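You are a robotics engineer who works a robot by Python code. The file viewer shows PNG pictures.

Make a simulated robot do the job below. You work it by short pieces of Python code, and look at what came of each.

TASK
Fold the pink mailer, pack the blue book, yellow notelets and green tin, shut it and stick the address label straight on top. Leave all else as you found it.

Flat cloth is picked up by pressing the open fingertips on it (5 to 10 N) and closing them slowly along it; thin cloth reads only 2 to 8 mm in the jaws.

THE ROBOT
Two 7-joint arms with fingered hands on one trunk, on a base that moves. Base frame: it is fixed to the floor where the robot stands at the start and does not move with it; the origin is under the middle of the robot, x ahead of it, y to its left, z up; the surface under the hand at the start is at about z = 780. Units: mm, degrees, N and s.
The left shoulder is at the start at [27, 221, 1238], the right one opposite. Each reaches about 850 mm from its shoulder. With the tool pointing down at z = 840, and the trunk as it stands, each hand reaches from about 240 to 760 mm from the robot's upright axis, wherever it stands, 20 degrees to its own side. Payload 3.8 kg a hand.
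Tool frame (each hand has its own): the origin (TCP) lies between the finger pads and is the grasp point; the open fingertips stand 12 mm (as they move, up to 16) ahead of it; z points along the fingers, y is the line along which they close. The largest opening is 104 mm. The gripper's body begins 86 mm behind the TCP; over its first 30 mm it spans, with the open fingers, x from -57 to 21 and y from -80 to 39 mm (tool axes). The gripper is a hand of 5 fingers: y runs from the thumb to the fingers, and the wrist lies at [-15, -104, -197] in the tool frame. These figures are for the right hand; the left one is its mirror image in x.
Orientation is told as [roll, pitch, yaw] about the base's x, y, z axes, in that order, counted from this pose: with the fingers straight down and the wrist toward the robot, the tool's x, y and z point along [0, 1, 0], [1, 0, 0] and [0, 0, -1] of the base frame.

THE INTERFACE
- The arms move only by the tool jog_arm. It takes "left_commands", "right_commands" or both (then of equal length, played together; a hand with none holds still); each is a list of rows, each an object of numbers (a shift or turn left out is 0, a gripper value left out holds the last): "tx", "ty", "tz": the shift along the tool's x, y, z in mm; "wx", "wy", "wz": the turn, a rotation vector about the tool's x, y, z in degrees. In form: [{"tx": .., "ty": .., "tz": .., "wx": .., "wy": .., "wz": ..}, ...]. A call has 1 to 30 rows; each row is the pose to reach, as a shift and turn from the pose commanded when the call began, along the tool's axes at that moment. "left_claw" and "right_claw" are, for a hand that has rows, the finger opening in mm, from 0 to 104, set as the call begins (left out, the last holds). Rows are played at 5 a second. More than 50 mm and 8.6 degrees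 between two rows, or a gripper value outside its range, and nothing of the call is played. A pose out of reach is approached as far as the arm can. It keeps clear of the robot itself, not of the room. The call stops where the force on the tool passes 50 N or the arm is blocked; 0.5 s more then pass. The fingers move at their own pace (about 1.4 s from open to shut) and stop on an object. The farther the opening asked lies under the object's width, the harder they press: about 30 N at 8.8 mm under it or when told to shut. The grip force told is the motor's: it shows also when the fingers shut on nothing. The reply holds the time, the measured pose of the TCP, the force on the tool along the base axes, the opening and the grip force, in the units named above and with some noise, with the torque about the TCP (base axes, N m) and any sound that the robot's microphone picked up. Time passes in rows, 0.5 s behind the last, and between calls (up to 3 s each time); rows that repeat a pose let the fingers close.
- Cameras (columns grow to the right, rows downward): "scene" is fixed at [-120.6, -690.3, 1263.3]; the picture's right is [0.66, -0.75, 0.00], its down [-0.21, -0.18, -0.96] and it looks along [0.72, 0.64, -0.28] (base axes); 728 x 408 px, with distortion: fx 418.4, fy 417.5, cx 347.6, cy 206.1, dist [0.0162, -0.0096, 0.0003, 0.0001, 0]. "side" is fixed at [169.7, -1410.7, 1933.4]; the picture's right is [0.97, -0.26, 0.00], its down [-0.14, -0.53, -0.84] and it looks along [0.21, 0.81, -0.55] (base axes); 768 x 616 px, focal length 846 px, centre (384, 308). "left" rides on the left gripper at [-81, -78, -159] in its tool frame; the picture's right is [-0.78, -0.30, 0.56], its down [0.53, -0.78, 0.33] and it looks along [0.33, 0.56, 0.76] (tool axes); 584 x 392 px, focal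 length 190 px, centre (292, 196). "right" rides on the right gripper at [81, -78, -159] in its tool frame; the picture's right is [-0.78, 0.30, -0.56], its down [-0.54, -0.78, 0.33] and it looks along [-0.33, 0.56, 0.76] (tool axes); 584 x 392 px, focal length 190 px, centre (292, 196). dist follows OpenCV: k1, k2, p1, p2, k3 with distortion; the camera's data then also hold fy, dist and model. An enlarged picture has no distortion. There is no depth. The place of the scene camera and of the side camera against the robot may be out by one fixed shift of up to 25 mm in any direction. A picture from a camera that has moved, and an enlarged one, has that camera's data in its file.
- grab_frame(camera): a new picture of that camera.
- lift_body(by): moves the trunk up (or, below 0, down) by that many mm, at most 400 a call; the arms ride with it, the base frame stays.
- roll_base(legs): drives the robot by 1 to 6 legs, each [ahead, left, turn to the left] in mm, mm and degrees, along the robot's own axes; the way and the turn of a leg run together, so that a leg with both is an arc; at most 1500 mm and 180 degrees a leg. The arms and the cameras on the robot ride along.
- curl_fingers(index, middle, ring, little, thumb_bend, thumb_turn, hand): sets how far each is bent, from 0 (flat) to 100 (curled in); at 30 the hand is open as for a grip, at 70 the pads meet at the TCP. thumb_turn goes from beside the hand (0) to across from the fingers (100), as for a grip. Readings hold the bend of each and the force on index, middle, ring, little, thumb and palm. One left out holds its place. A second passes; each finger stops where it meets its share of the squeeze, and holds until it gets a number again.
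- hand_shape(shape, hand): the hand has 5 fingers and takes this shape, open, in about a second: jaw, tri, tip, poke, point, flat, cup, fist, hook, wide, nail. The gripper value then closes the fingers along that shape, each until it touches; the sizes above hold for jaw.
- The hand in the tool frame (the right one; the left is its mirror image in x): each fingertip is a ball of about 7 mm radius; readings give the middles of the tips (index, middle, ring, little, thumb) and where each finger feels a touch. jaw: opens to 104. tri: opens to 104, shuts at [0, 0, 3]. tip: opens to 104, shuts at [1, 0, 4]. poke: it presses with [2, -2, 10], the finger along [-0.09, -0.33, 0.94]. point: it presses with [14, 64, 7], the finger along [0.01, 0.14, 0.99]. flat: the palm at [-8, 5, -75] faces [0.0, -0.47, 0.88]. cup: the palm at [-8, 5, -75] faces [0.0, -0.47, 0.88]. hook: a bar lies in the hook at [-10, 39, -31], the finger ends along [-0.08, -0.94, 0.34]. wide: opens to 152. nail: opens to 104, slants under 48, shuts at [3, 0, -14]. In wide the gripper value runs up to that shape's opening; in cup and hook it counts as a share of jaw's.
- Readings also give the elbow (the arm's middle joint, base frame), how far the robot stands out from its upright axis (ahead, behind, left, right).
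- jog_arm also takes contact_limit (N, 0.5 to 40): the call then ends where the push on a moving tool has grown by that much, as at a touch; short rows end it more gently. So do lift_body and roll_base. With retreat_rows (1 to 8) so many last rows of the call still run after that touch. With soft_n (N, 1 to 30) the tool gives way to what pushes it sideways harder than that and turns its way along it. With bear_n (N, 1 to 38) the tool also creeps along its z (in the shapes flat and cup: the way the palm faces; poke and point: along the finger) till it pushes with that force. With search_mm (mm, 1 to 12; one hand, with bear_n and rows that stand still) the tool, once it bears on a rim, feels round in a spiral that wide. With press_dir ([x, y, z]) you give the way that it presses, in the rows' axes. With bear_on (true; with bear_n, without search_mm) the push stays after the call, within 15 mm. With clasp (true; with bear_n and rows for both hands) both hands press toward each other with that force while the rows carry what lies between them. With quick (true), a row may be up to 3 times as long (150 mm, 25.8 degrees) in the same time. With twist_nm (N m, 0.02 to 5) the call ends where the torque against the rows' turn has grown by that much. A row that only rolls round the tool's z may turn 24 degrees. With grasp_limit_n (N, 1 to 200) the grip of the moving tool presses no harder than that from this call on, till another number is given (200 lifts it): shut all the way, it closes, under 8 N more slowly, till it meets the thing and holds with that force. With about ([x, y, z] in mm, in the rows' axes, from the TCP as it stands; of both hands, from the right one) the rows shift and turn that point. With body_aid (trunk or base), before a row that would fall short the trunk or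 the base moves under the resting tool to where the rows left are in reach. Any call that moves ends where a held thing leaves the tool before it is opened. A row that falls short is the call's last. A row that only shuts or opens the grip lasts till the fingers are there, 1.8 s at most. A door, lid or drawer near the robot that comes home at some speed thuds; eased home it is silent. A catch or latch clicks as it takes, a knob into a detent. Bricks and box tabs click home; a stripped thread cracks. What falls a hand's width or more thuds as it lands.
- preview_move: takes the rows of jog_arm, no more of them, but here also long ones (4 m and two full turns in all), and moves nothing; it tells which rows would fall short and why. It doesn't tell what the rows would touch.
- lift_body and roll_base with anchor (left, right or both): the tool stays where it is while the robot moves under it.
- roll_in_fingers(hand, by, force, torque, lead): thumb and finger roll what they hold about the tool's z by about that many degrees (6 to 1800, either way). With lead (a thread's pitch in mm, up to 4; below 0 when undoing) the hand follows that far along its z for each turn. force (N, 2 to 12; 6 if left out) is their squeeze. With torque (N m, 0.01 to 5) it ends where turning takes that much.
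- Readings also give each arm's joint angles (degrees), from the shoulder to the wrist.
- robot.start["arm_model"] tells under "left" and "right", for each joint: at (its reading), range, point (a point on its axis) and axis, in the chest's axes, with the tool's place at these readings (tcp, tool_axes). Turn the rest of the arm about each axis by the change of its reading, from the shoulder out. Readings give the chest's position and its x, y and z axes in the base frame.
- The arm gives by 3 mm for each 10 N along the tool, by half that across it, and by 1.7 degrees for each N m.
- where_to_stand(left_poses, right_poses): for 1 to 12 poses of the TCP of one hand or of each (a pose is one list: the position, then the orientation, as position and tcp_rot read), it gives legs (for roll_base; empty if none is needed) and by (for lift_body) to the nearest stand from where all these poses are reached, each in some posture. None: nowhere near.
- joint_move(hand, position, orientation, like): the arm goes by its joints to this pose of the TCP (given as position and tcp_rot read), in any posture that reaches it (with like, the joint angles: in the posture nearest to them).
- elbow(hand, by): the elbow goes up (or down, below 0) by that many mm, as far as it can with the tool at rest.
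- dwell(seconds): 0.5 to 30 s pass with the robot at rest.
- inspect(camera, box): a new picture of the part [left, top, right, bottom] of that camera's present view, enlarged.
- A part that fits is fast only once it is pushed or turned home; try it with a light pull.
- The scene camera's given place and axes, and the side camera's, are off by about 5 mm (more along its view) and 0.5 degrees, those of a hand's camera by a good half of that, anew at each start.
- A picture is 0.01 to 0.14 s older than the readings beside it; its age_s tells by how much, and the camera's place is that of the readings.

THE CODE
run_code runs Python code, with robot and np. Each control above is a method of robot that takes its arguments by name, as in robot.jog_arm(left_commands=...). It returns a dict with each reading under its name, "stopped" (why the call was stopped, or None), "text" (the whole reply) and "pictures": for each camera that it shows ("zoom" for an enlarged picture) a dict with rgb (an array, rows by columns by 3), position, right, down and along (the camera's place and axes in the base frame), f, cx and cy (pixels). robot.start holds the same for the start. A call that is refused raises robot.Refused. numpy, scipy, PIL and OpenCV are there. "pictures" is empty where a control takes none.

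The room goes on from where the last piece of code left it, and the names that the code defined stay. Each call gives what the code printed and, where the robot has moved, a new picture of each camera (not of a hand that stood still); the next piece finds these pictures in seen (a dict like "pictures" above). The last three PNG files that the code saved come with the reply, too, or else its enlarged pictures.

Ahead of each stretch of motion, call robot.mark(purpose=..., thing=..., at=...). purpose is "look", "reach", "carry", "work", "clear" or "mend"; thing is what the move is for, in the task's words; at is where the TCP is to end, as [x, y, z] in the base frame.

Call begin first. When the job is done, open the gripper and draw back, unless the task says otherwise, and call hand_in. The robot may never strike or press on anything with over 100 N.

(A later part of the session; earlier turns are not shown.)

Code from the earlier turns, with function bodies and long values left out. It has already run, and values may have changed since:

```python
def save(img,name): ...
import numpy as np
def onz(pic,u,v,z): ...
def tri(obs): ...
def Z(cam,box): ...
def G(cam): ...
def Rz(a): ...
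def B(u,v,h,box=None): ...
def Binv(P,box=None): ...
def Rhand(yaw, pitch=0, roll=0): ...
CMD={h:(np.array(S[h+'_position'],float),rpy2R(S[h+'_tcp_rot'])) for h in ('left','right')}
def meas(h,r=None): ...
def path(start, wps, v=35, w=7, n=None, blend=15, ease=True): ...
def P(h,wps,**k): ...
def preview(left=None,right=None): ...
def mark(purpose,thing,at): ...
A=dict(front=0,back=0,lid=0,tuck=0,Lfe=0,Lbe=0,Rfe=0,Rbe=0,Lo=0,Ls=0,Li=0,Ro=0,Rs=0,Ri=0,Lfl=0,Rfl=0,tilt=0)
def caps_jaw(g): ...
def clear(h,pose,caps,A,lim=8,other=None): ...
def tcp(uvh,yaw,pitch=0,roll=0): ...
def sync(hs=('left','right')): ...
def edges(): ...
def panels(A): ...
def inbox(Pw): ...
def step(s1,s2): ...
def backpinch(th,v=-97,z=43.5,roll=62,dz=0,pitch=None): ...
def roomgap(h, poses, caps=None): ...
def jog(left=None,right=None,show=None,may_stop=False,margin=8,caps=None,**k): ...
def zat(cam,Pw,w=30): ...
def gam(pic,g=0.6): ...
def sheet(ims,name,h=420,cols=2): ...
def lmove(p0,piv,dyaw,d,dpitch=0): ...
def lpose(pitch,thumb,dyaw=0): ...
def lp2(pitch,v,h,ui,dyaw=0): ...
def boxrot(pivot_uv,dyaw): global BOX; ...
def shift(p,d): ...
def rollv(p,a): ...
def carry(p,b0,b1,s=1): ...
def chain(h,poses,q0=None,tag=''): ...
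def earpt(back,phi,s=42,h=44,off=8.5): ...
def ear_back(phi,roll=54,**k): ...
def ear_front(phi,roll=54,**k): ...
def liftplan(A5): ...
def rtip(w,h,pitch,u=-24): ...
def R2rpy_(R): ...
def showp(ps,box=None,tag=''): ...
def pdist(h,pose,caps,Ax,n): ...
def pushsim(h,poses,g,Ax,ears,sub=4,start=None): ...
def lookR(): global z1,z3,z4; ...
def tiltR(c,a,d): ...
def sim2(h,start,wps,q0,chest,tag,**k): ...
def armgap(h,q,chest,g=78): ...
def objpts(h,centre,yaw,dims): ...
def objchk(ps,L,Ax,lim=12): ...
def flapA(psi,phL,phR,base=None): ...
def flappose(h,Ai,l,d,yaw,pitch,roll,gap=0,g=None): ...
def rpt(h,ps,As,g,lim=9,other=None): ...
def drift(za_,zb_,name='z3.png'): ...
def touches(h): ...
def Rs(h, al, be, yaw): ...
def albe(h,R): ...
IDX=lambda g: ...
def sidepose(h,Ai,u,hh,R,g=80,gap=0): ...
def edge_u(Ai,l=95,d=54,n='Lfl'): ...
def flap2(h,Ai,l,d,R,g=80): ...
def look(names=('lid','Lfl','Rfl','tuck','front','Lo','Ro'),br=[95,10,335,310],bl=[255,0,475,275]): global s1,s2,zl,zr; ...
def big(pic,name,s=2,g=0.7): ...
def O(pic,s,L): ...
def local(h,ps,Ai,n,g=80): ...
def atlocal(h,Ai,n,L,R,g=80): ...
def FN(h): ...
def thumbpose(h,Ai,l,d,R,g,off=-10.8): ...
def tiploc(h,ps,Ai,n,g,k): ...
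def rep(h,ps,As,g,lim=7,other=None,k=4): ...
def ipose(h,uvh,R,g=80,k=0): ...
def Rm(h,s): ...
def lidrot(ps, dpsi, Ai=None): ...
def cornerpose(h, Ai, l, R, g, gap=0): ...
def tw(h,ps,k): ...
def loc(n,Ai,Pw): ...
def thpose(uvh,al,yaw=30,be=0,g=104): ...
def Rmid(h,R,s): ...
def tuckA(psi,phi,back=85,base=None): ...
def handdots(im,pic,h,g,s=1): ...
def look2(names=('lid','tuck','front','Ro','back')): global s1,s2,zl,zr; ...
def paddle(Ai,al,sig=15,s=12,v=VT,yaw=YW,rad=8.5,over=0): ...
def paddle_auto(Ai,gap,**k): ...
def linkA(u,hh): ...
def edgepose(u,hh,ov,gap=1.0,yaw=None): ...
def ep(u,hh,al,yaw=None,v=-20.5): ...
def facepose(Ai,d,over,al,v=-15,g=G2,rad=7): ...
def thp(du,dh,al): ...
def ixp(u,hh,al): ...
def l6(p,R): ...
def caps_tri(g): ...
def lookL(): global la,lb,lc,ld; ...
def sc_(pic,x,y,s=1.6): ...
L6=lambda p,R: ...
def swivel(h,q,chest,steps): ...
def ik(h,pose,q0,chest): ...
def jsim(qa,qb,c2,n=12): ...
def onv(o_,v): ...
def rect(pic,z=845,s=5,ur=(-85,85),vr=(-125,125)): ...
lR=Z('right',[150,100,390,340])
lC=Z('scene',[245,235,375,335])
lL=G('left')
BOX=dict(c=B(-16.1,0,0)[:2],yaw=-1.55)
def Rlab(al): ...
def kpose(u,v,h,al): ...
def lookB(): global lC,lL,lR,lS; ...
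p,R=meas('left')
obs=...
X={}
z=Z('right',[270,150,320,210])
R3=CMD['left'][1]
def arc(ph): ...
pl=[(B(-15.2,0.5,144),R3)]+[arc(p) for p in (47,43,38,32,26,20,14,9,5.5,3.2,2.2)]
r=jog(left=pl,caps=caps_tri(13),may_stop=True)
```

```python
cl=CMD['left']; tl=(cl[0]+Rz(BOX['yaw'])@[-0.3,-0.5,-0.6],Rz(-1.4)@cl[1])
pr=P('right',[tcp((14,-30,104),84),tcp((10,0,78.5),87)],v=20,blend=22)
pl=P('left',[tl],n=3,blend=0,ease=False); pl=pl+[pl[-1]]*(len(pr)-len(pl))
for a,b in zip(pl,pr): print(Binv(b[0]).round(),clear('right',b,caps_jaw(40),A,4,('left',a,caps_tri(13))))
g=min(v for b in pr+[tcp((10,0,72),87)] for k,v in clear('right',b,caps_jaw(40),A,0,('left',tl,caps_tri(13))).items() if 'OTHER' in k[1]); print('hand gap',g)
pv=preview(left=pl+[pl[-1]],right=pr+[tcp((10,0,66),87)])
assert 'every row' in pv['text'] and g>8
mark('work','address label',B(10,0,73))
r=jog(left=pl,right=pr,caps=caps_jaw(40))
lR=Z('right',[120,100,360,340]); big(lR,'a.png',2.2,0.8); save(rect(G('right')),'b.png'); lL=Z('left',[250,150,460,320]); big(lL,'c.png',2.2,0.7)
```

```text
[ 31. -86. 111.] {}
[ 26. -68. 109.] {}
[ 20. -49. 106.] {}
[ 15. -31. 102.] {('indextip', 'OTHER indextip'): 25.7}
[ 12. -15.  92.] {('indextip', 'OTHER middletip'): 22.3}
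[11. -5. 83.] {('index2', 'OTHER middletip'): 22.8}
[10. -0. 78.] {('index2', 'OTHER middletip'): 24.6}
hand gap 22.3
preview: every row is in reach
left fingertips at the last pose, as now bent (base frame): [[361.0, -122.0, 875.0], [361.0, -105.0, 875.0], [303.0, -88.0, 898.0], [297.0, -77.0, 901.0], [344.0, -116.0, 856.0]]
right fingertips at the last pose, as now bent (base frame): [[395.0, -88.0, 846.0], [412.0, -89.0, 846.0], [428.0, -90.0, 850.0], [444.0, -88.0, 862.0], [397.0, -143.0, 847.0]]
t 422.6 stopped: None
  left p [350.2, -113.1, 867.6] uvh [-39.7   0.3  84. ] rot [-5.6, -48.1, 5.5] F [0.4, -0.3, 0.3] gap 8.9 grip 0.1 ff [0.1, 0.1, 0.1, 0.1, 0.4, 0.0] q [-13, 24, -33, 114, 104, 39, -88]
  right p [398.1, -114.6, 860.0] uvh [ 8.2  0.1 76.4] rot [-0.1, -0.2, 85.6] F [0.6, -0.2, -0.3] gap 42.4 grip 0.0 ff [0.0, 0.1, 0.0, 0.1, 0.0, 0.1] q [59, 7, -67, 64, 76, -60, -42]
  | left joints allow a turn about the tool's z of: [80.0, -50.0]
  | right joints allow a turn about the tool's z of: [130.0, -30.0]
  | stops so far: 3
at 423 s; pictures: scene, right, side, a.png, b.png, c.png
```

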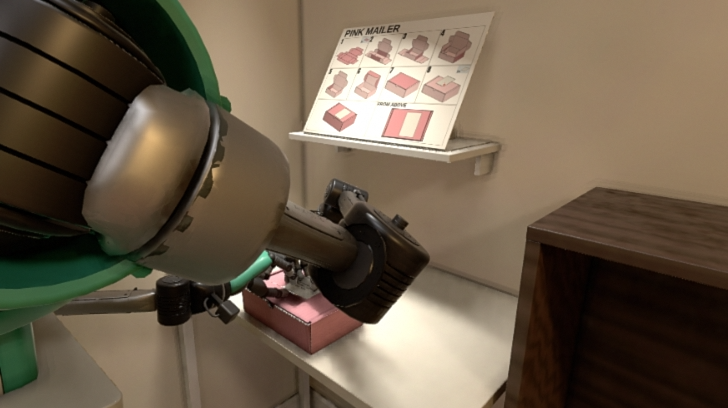

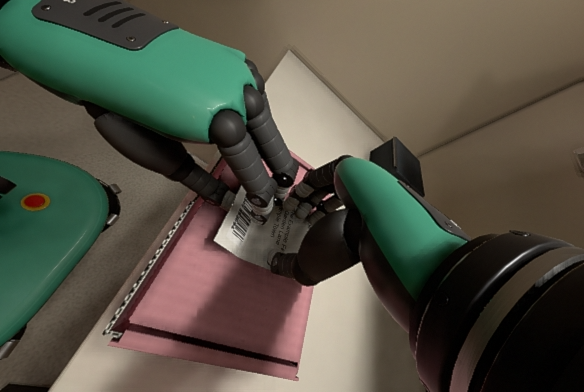

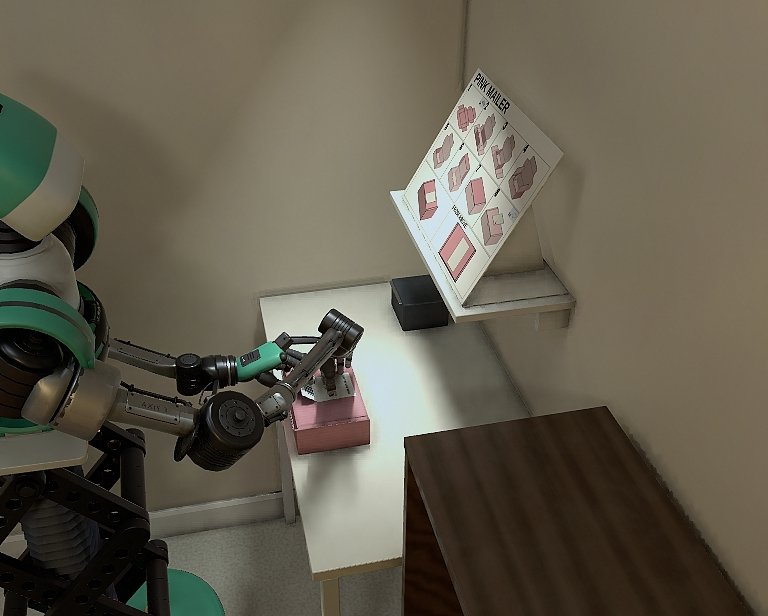

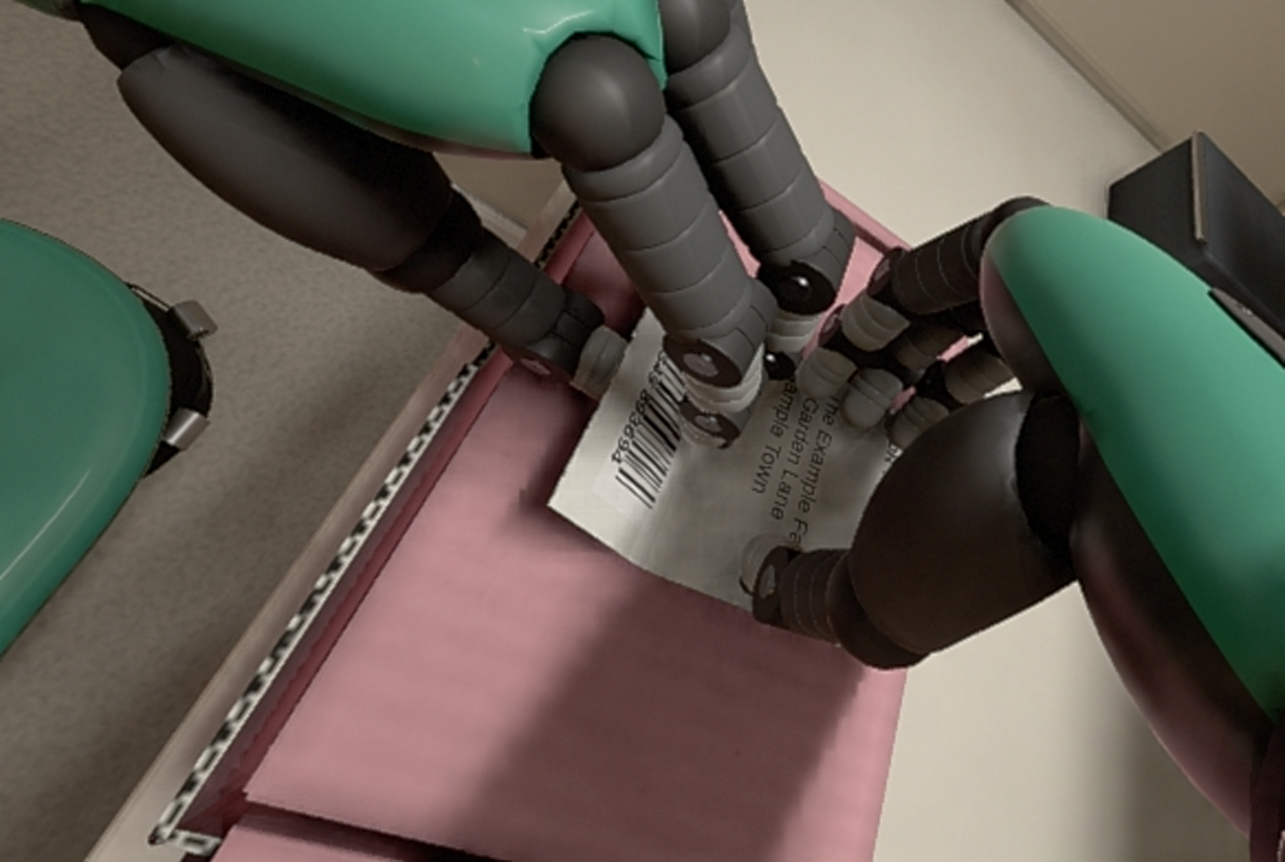

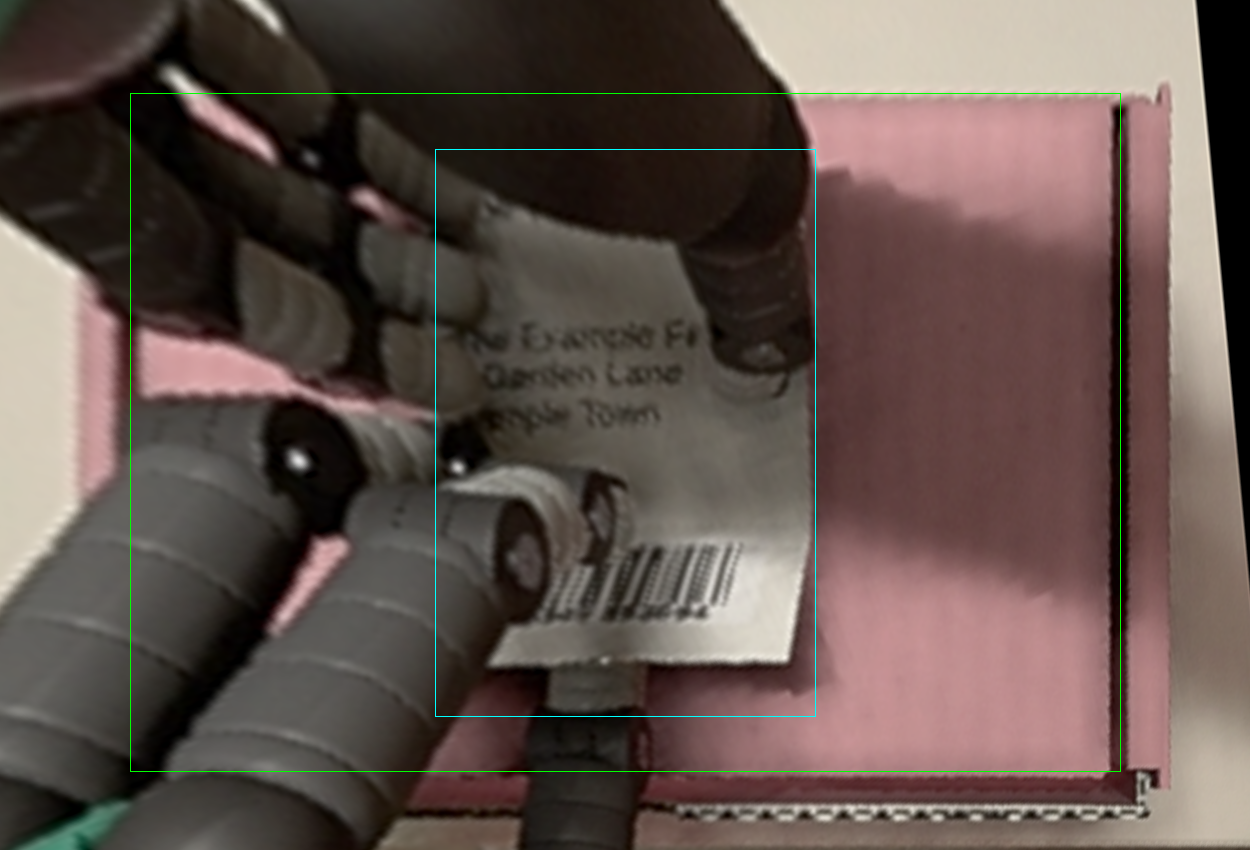

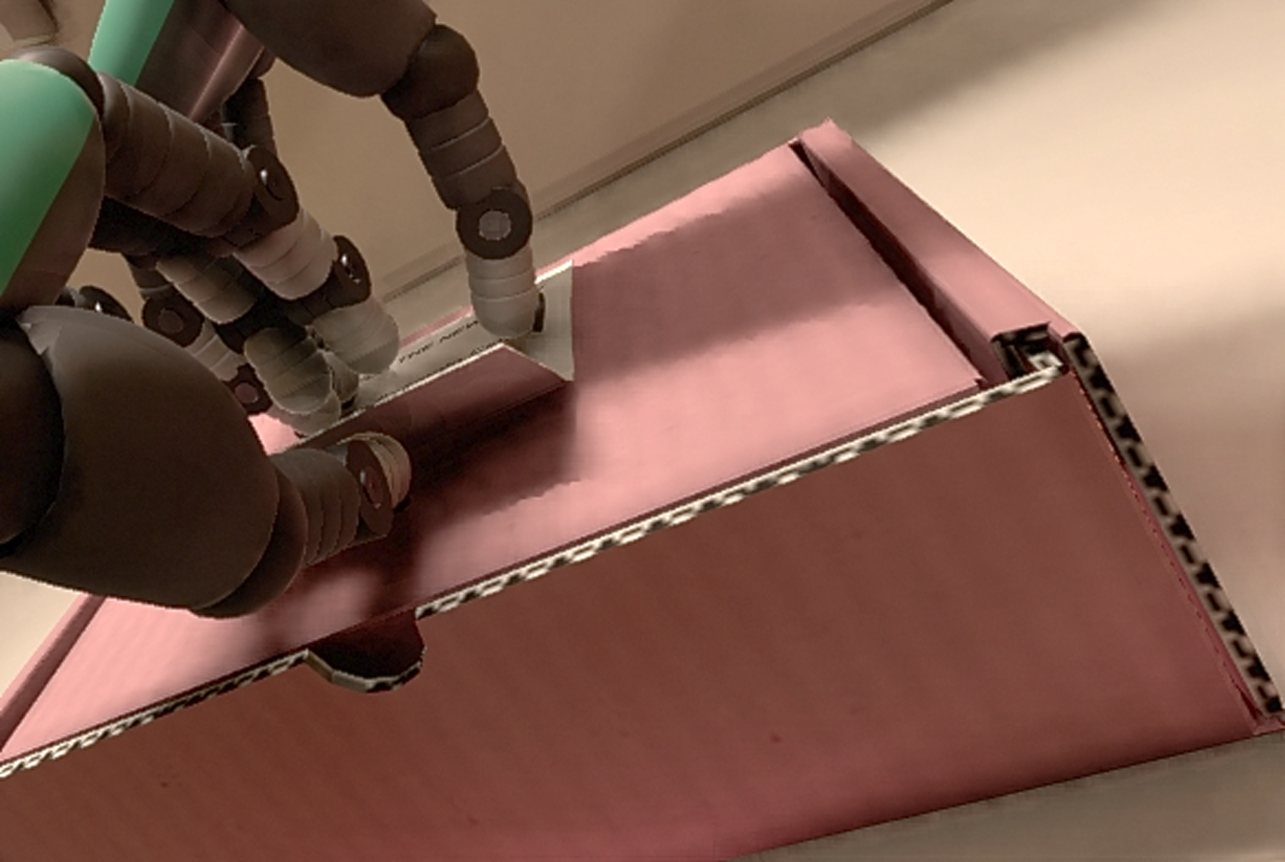

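```python
mark('work','address label',B(9,0,72))
c=CMD['right']
r=jog(right=[c]*10,caps=caps_jaw(40),bear_n=12,bear_on=True,may_stop=True)
print(r.get('right_touch'),r['right_fingertips'],r['left_force'],r['left_finger forces'],r['left_touch'],r['left_fingertips'])
print([l for l in r['text'].split('\n') if 'sound' in l or 'heard' in l])
def lookP():
    global lR,lL,lC
    lR=Z('right',[120,100,360,340]); big(lR,'a.png',2.2,0.8); save(rect(G('right')),'b.png'); lL=Z('left',[260,180,410,290]); big(lL,'c.png',2.2,0.6)
lookP()
```

```text
t 425.0 stopped: None
  right p [399.4, -110.7, 857.1] uvh [ 9.4  4.  73.5] rot [-0.2, -0.4, 85.6] F [-0.6, 1.7, 12.1] gap 44.0 grip 0.1 ff [0.1, 5.9, 0.1, 0.0, 6.3, 0.0] q [59, 6, -67, 62, 76, -59, -43]
  | right joints allow a turn about the tool's z of: [130.0, -30.0]
  | stops so far: 3
Traceback (most recent call last):
  File "code371", line 4, in <module>
    print(r.get('right_touch'),r['right_fingertips'],r['left_force'],r['left_finger forces'],r['left_touch'],r['left_fingertips'])
                                                                                             ~^^^^^^^^^^^^^^
KeyError: 'left_touch'
at 425 s; pictures: scene, right, left, side
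```

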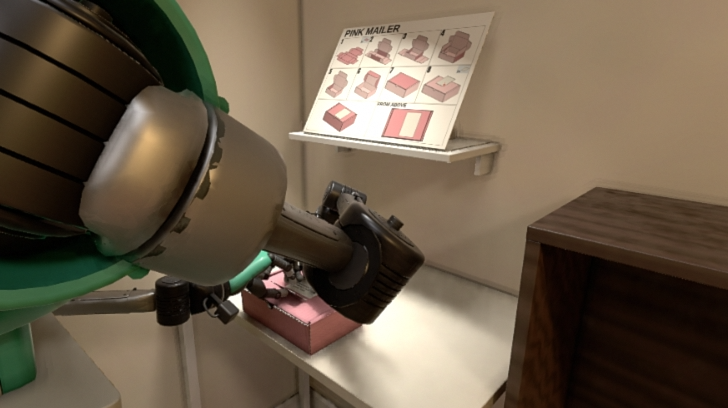

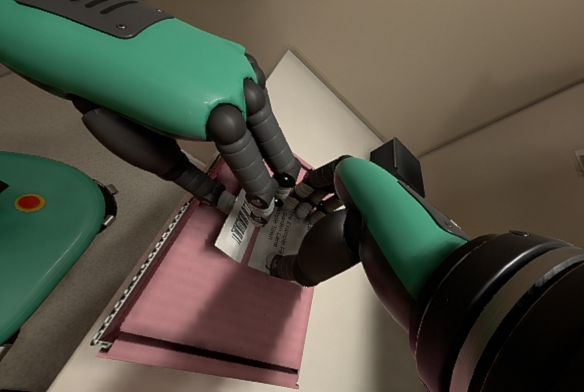

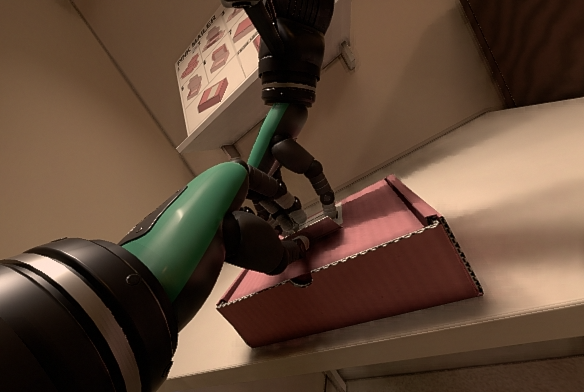

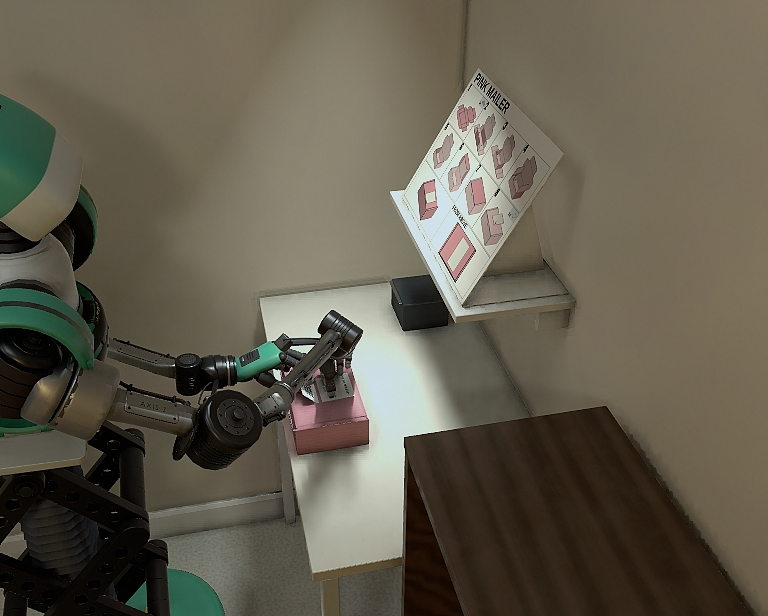

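```python
print(r['text'])
def lookP():
    global lR,lL,lC
    lR=Z('right',[120,100,360,340]); big(lR,'a.png',2.2,0.8); save(rect(G('right')),'b.png'); lL=Z('left',[260,180,410,290]); big(lL,'c.png',2.2,0.5)
lookP()
```

```text
t: 425.0
left_position: [350.0, -113.2, 867.4]
left_tcp_rot: [-5.7, -48.3, 5.5]
left_force: [0.1, 0.6, -0.7]
left_mean force: [0.54, -0.03, -0.43]
left_wrist_torque: [0.02, 0.01, -0.02]
left_finger_gap: 12.2
left_gripper_force: 0.0
left_shape: tri
left_bend: [66.0, 66.0, 95.0, 96.0, 65.0, 100.0]
left_finger forces: [0.0, 0.0, 0.0, 0.0, 0.1, 0.0]
left_fingertips: [[-8.9, 12.5, 3.8], [8.0, 12.8, 4.3], [25.9, -6.8, -55.0], [35.1, -7.6, -62.0], [0.2, -14.5, 3.2]]
left_joint angles: [-12.7, 24.0, -32.7, 114.0, 104.4, 38.6, -87.7]
left_elbow: [-127.9, 94.2, 965.8]
right_position: [399.4, -110.7, 857.1]
right_tcp_rot: [-0.2, -0.4, 85.6]
right_force: [-0.6, 1.7, 12.1]
right_mean force: [-0.24, 0.68, 9.94]
right_still pressing with: 12
right_wrist_torque: [-0.05, -0.05, -0.01]
right_finger_gap: 44.0
right_gripper_force: 0.1
right_shape: jaw
right_bend: [54.0, 55.0, 55.0, 55.0, 52.0, 100.0]
right_finger forces: [0.1, 5.9, 0.1, 0.0, 6.3, 0.0]
right_fingertips: [[6.3, 28.4, 4.3], [-10.9, 27.0, 3.4], [-26.7, 26.3, 0.0], [-42.3, 29.2, -11.9], [0.4, -32.1, 2.8]]
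right_touch: [-, [-14.1, 26.1, 12.2], -, -, [4.3, -36.4, 12.3]]
right_joint angles: [58.9, 6.1, -66.7, 62.3, 75.5, -59.2, -42.7]
right_elbow: [177.2, -452.2, 1078.1]
right joints allow a turn about the tool's z of: [130.0, -30.0]
trunk travel left (down, up): [-308.0, 148.0]
robot x, y, heading: [-95.5, -233.0, 0.6]
stands out: [564.0, 356.0, 397.0, 340.0]
chest position: [-115.7, -230.6, 1237.5]
chest axes: [[0.9983, 0.0087, -0.0585], [-0.0087, 1.0, 0.0], [0.0585, 0.0005, 0.9983]]
stops so far: 3
at 425 s; pictures: a.png, b.png, c.png
```

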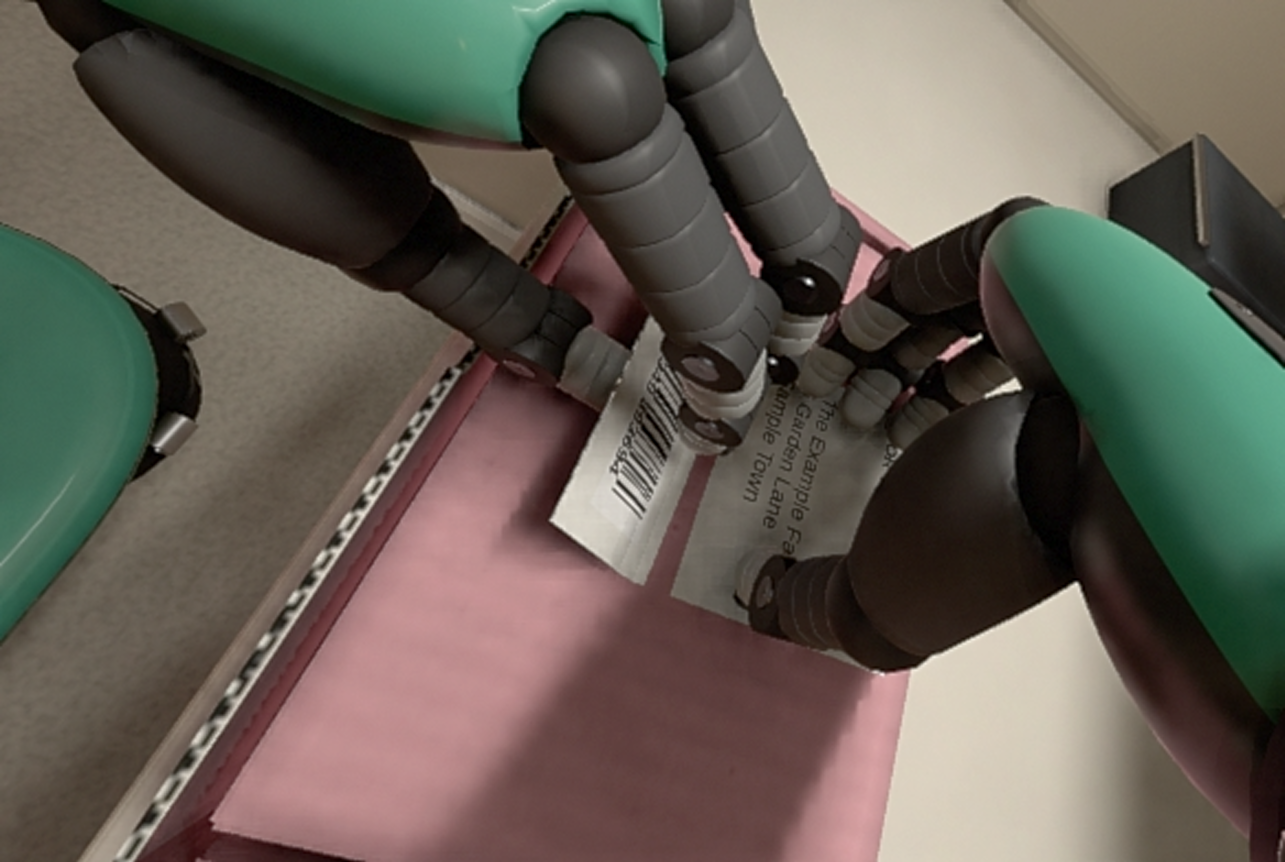

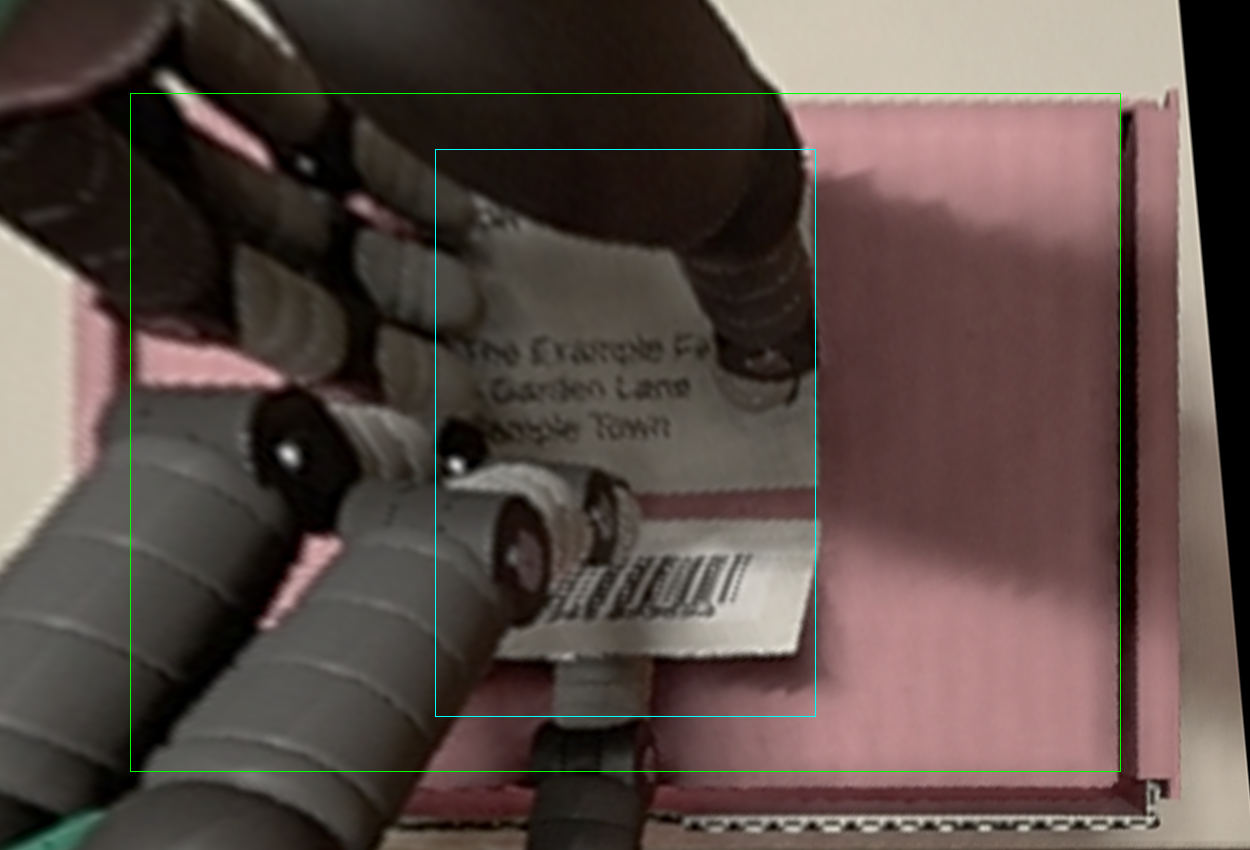

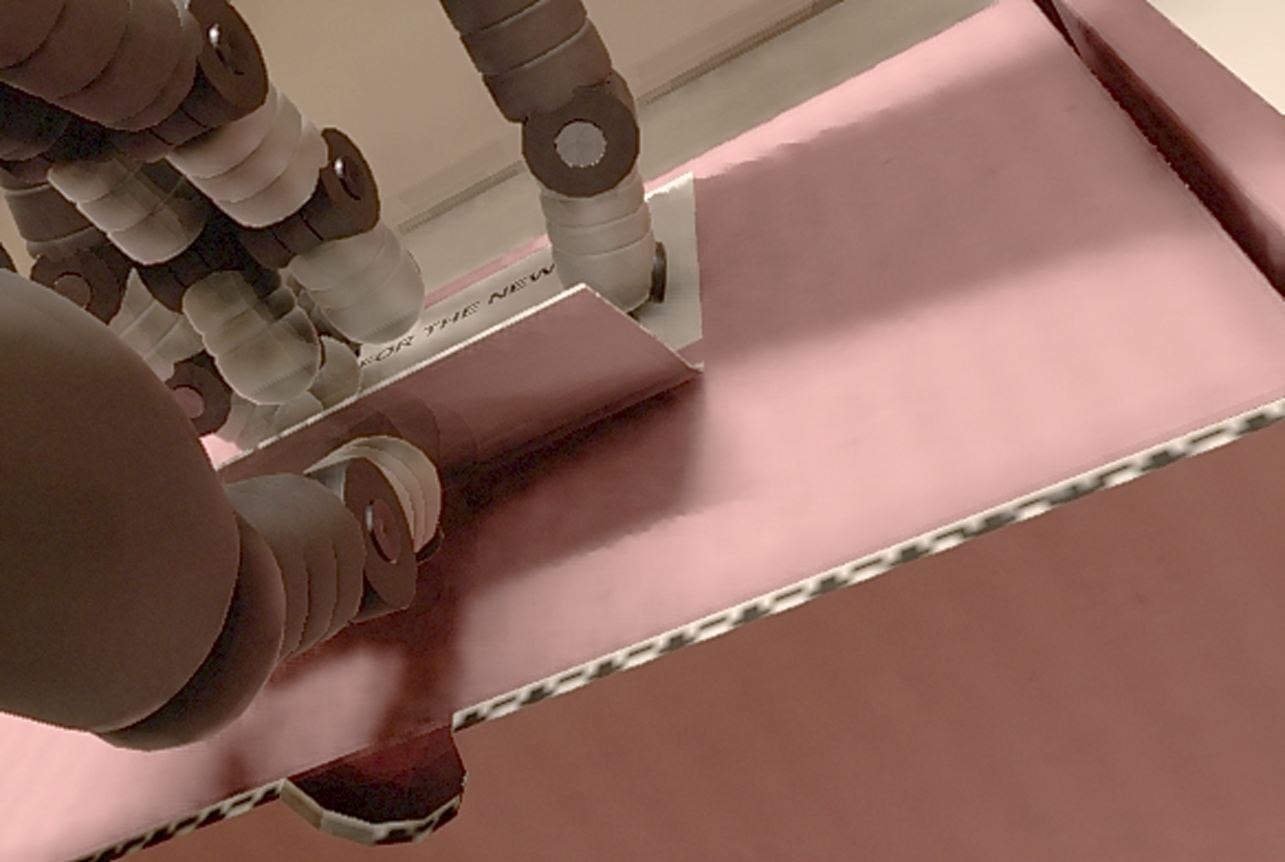

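```python
cl=CMD['left']
pl=P('left',[shift(cl,(-14,0,0.8)),shift(cl,(-32,0,6))],v=3.5,blend=6)
print(len(pl),[clear('left',p,caps_tri(13),A,3) for p in pl[::3]])
mark('clear','address label',pl[-1][0])
r=jog(left=pl,caps=caps_tri(13),contact_limit=3)
print(r['right_force'],r['right_finger forces'],r.get('left_touch'))
lookP()
```

```text
11 [{('thumbtip', 'lid'): 0.5}, {('thumbtip', 'lid'): 1.2}, {}, {}]
t 428.5 stopped: None
  left p [316.3, -113.6, 873.6] uvh [-73.6  -1.1  90. ] rot [-5.7, -48.3, 5.5] F [0.3, 1.2, 0.7] gap 12.2 grip 0.1 ff [0.1, 0.0, 0.0, 0.0, 0.0, 0.0] q [-18, 26, -33, 119, 101, 41, -86]
  | left joints allow a turn about the tool's z of: [80.0, -50.0]
  | stops so far: 3
[-0.2, 1.4, 11.0] [0.1, 8.4, 0.0, 0.0, 2.8, 0.0] None
at 428 s; pictures: scene, right, left, side, a.png, b.png, c.png
```

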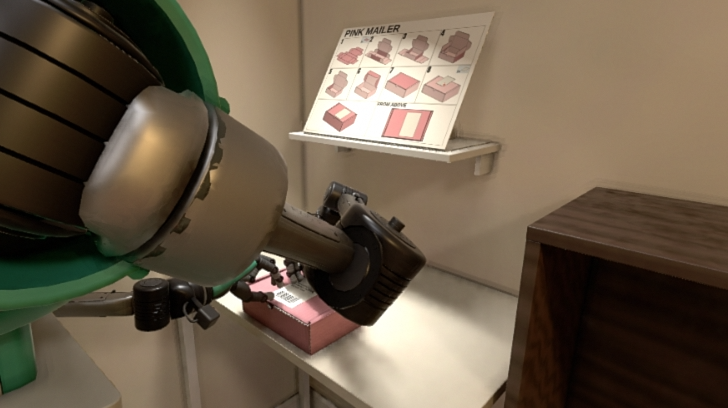

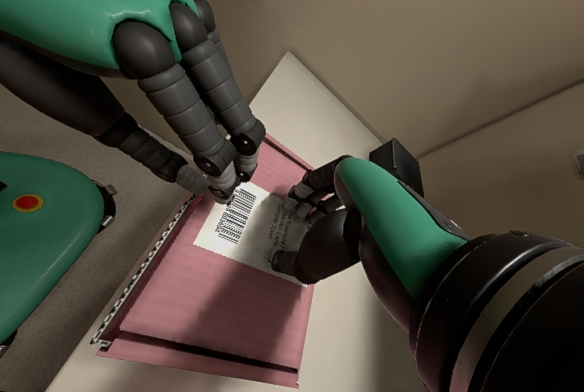

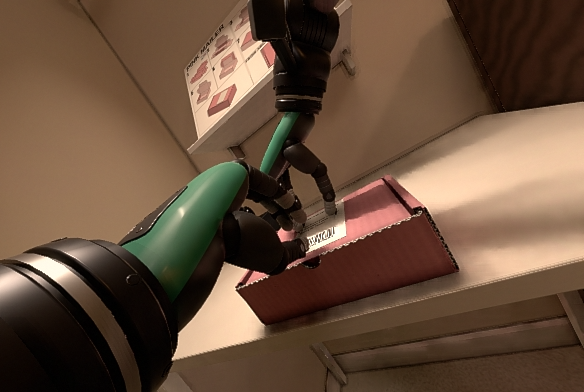

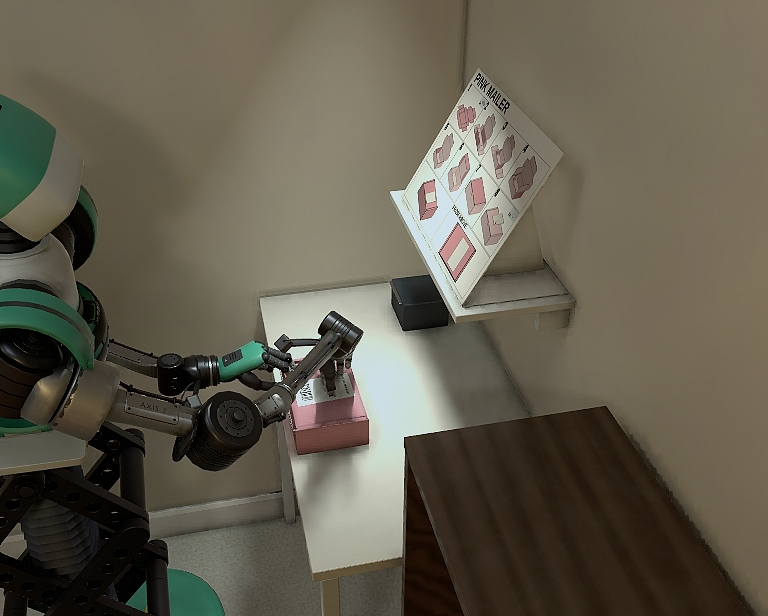

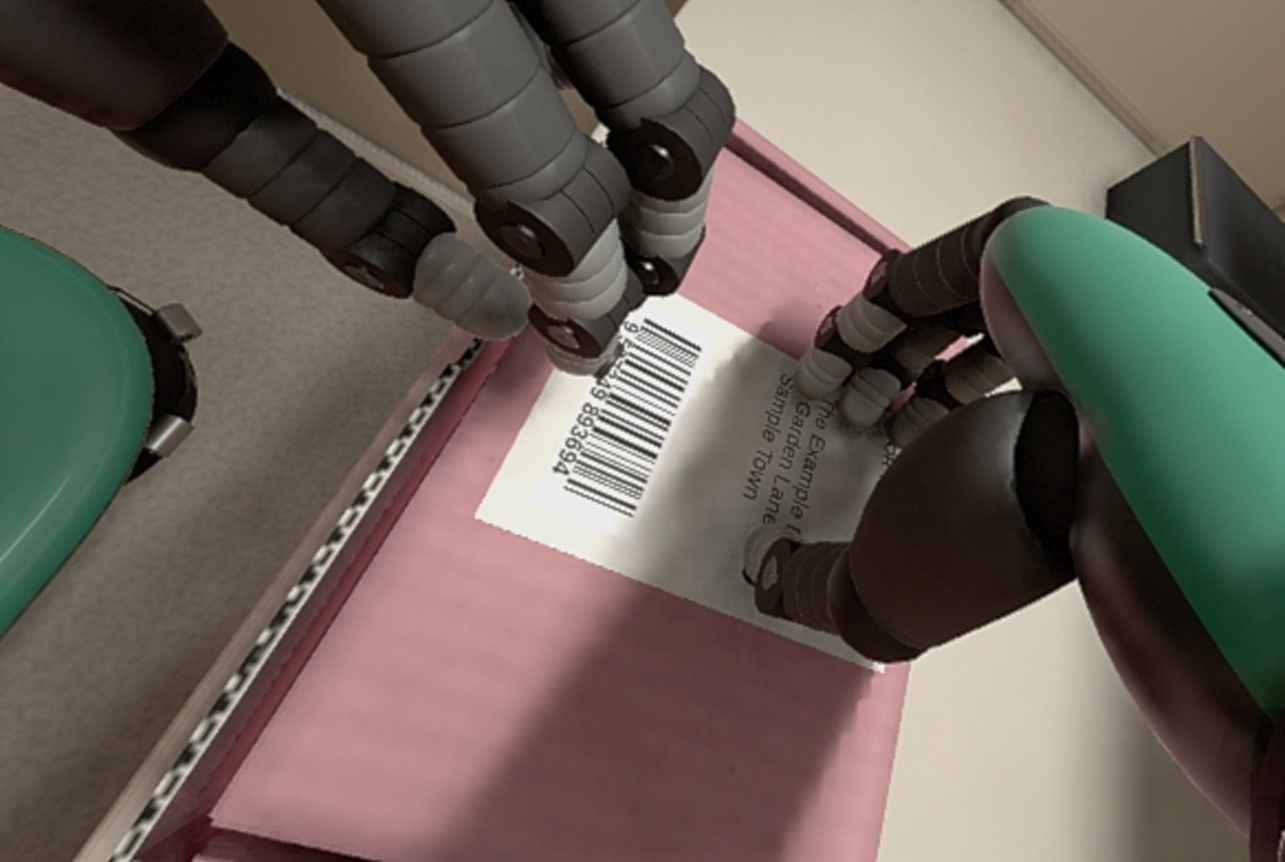

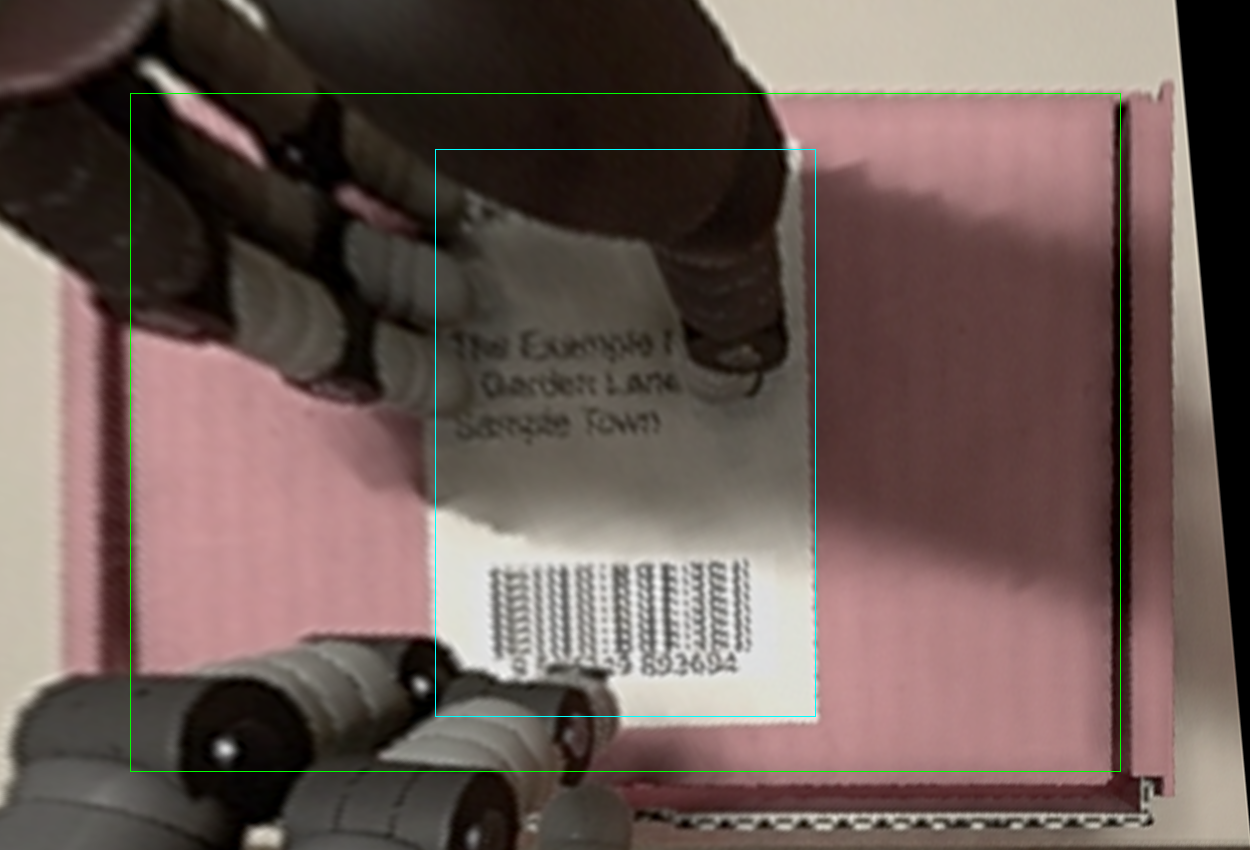

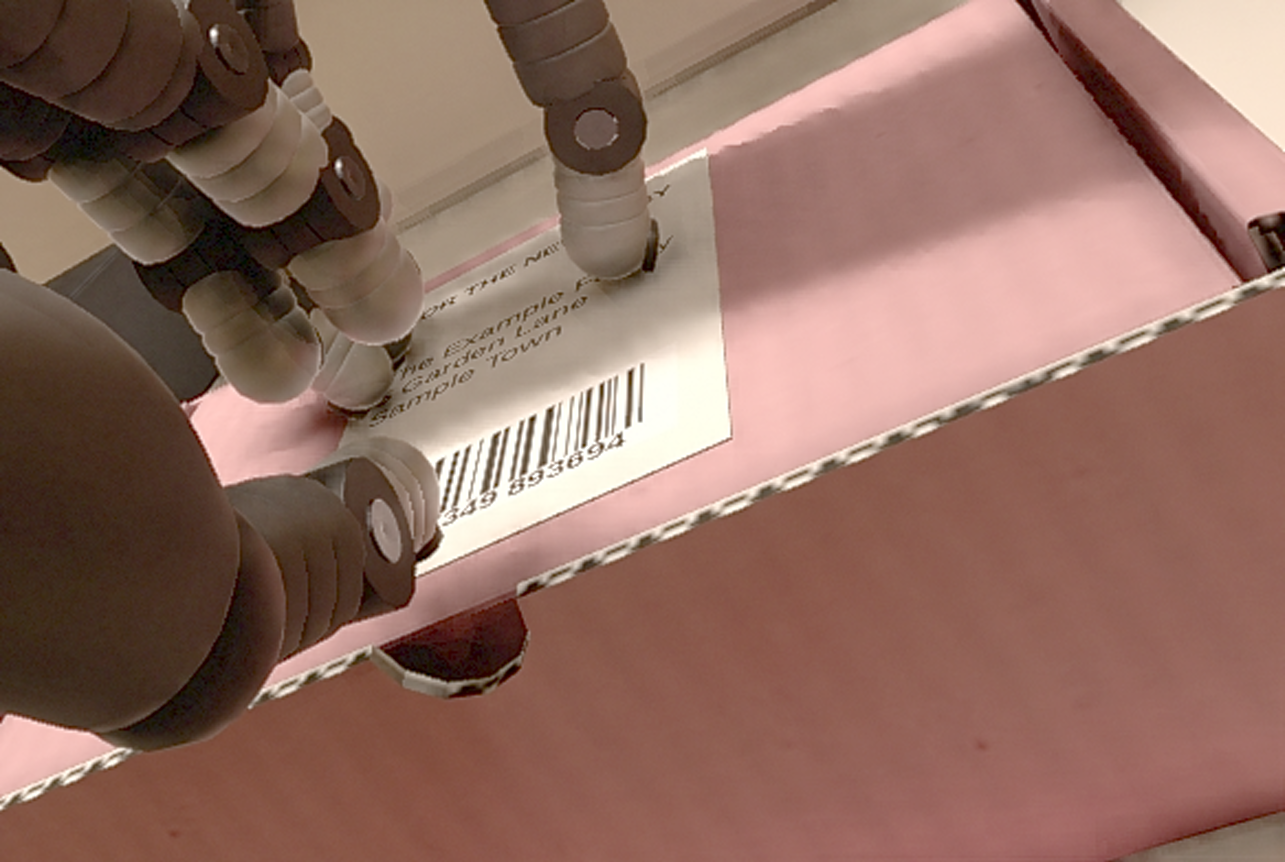

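```python
BOX=dict(c=B(-1.6,0,0)[:2],yaw=BOX['yaw'])
sync(); m=meas('right')[0]; Rr_=tcp((0,0,0),87)[1]
cl=CMD['left']
pl=P('left',[shift(cl,(-16,14,22)),(B(-95,130,175),Rhand(-8,-44,0))],v=26,blend=20)
up=(m+[0,-2,8],Rr_)
pr=[CMD['right']]*2+[(m+[0,-1,1],Rr_),up]+path(up,[tcp((-20,-1,86),87),tcp((-42,-1,78),87)],v=16,blend=12)
n=max(len(pl),len(pr)); pl+= [pl[-1]]*(n-len(pl)); pr+=[pr[-1]]*(n-len(pr))
gs=[min(104,13+15*(i+1)) for i in range(n)]
for a,b,g in zip(pl,pr,gs): print(Binv(a[0]).round(),Binv(b[0]).round(),clear('left',a,caps_tri(g),A,8,('right',b,caps_jaw(40))))
print(roomgap('left',pl,caps_tri(104)),roomgap('right',pr,caps_jaw(40)))
pv=preview(left=pl,right=pr)
```

```text
[-77.   5. 100.] [11.  1. 66.] {}
[-86.  21. 116.] [11.  1. 66.] {}
[-89.  42. 128.] [11.  2. 74.] {}
[-90.  64. 140.] [11.  1. 81.] {}
[-92.  85. 151.] [ 4.  1. 82.] {}
[-93. 107. 163.] [-10.  -0.  84.] {}
[-94. 122. 171.] [-24.  -1.  84.] {}
[-95. 130. 175.] [-37.  -1.  80.] {}
[-95. 130. 175.] [-42.  -1.  78.] {}
{'cab': (414.3, 'indextip', 0), 'shelf': (254.6, 'middletip', 8), 'wallL': (58.5, 'elbow', 8), 'wallB': (424.5, 'indextip', 0), 'disp': (315.5, 'middletip', 8), 'table': (155.3, 'palm', 0)} {'cab': (182.1, 'forearm', 3), 'shelf': (104.6, 'wmotor', 3), 'wallL': (430.5, 'middle1', 2), 'wallB': (299.4, 'wmotor', 3), 'disp': (254.3, 'little1', 1), 'table': (138.3, 'palm', 1)}
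preview: every row is in reach
left fingertips at the last pose, as now bent (base frame): [[307.0, 7.0, 964.0], [310.0, 24.0, 965.0], [258.0, 49.0, 993.0], [254.0, 60.0, 998.0], [289.0, 19.0, 947.0]]
right fingertips at the last pose, as now bent (base frame): [[342.0, -87.0, 858.0], [359.0, -89.0, 858.0], [375.0, -90.0, 862.0], [391.0, -88.0, 874.0], [344.0, -140.0, 859.0]]
at 428 s; pictures: scene, side
```

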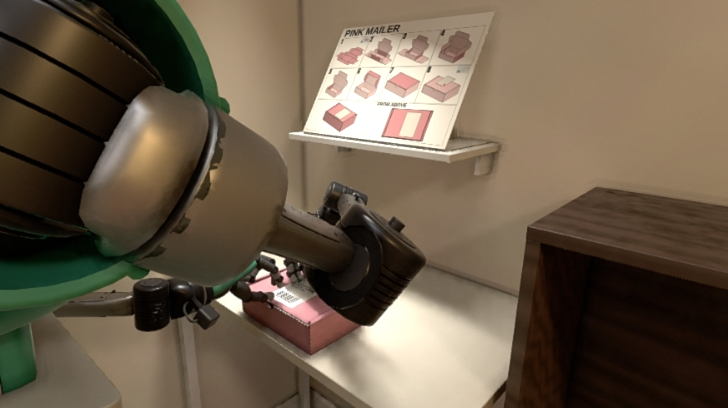

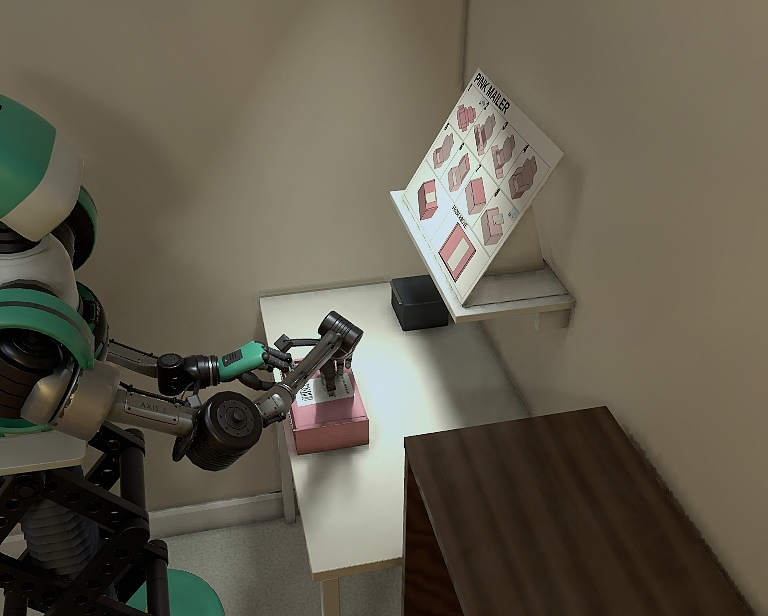

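```python
pl=P('left',[shift(cl,(-16,14,22)),(B(-92,115,172),Rhand(-6,-44,0))],v=24,blend=20)
n=max(len(pl),len(pr)); pl+= [pl[-1]]*(n-len(pl)); pr+=[pr[-1]]*(n-len(pr))
mark('work','address label',B(-42,-1,72))
r=jog(left=pl,right=pr,left_claw=100,caps=caps_jaw(40),may_stop=True)
zq=G('right')
if not r['stopped']:
    c=CMD['right']
    r=jog(right=[c]*10,caps=caps_jaw(40),bear_n=12,may_stop=True)
    print(r.get('right_touch'),r['right_fingertips'])
save(rect(zq),'a.png'); save(rect(G('right')),'b.png'); lL=Z('left',[300,100,584,380]); big(lL,'c.png',2.2,0.6)
```

```text
t 431.3 stopped: None
  left p [300.6, 2.9, 955.8] uvh [-90.8 114.9 172.2] rot [0.1, -44.2, -5.9] F [-0.3, -0.3, -0.1] gap 94.6 grip 0.1 ff [0.1, 0.0, 0.0, 0.1, 0.0, 0.0] q [-39, 58, -2, 140, 130, 35, -87]
  right p [345.6, -114.9, 861.4] uvh [-42.7  -1.6  77.8] rot [0.0, -0.1, 85.6] F [-0.7, -0.6, 0.0] gap 38.8 grip 0.0 ff [0.1, 0.1, 0.1, 0.0, 0.0, 0.1] q [55, 13, -68, 80, 70, -60, -31]
  | left joints allow a turn about the tool's z of: [300.0, -100.0]
  | right joints allow a turn about the tool's z of: [130.0, -60.0]
  | stops so far: 3
t 433.8 stopped: None
  right p [345.4, -113.0, 854.0] uvh [-42.9   0.3  70.4] rot [-0.3, -0.2, 85.5] F [-0.7, -2.2, 13.4] gap 39.7 grip 0.0 ff [1.5, 3.5, 0.1, 0.1, 7.7, 0.0] q [55, 13, -69, 78, 69, -59, -32]
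  | right joints allow a turn about the tool's z of: [120.0, -60.0]
  | stops so far: 3
[[10.1, 28.9, 12.0], [-13.8, 24.8, 11.8], None, None, [3.3, -32.6, 12.3]] [[6.2, 26.7, 4.1], [-10.9, 27.0, 3.4], [-26.7, 26.3, 0.0], [-42.3, 29.2, -11.9], [0.7, -29.3, 3.0]]
at 434 s; pictures: scene, right, left, side, a.png, b.png, c.png
```

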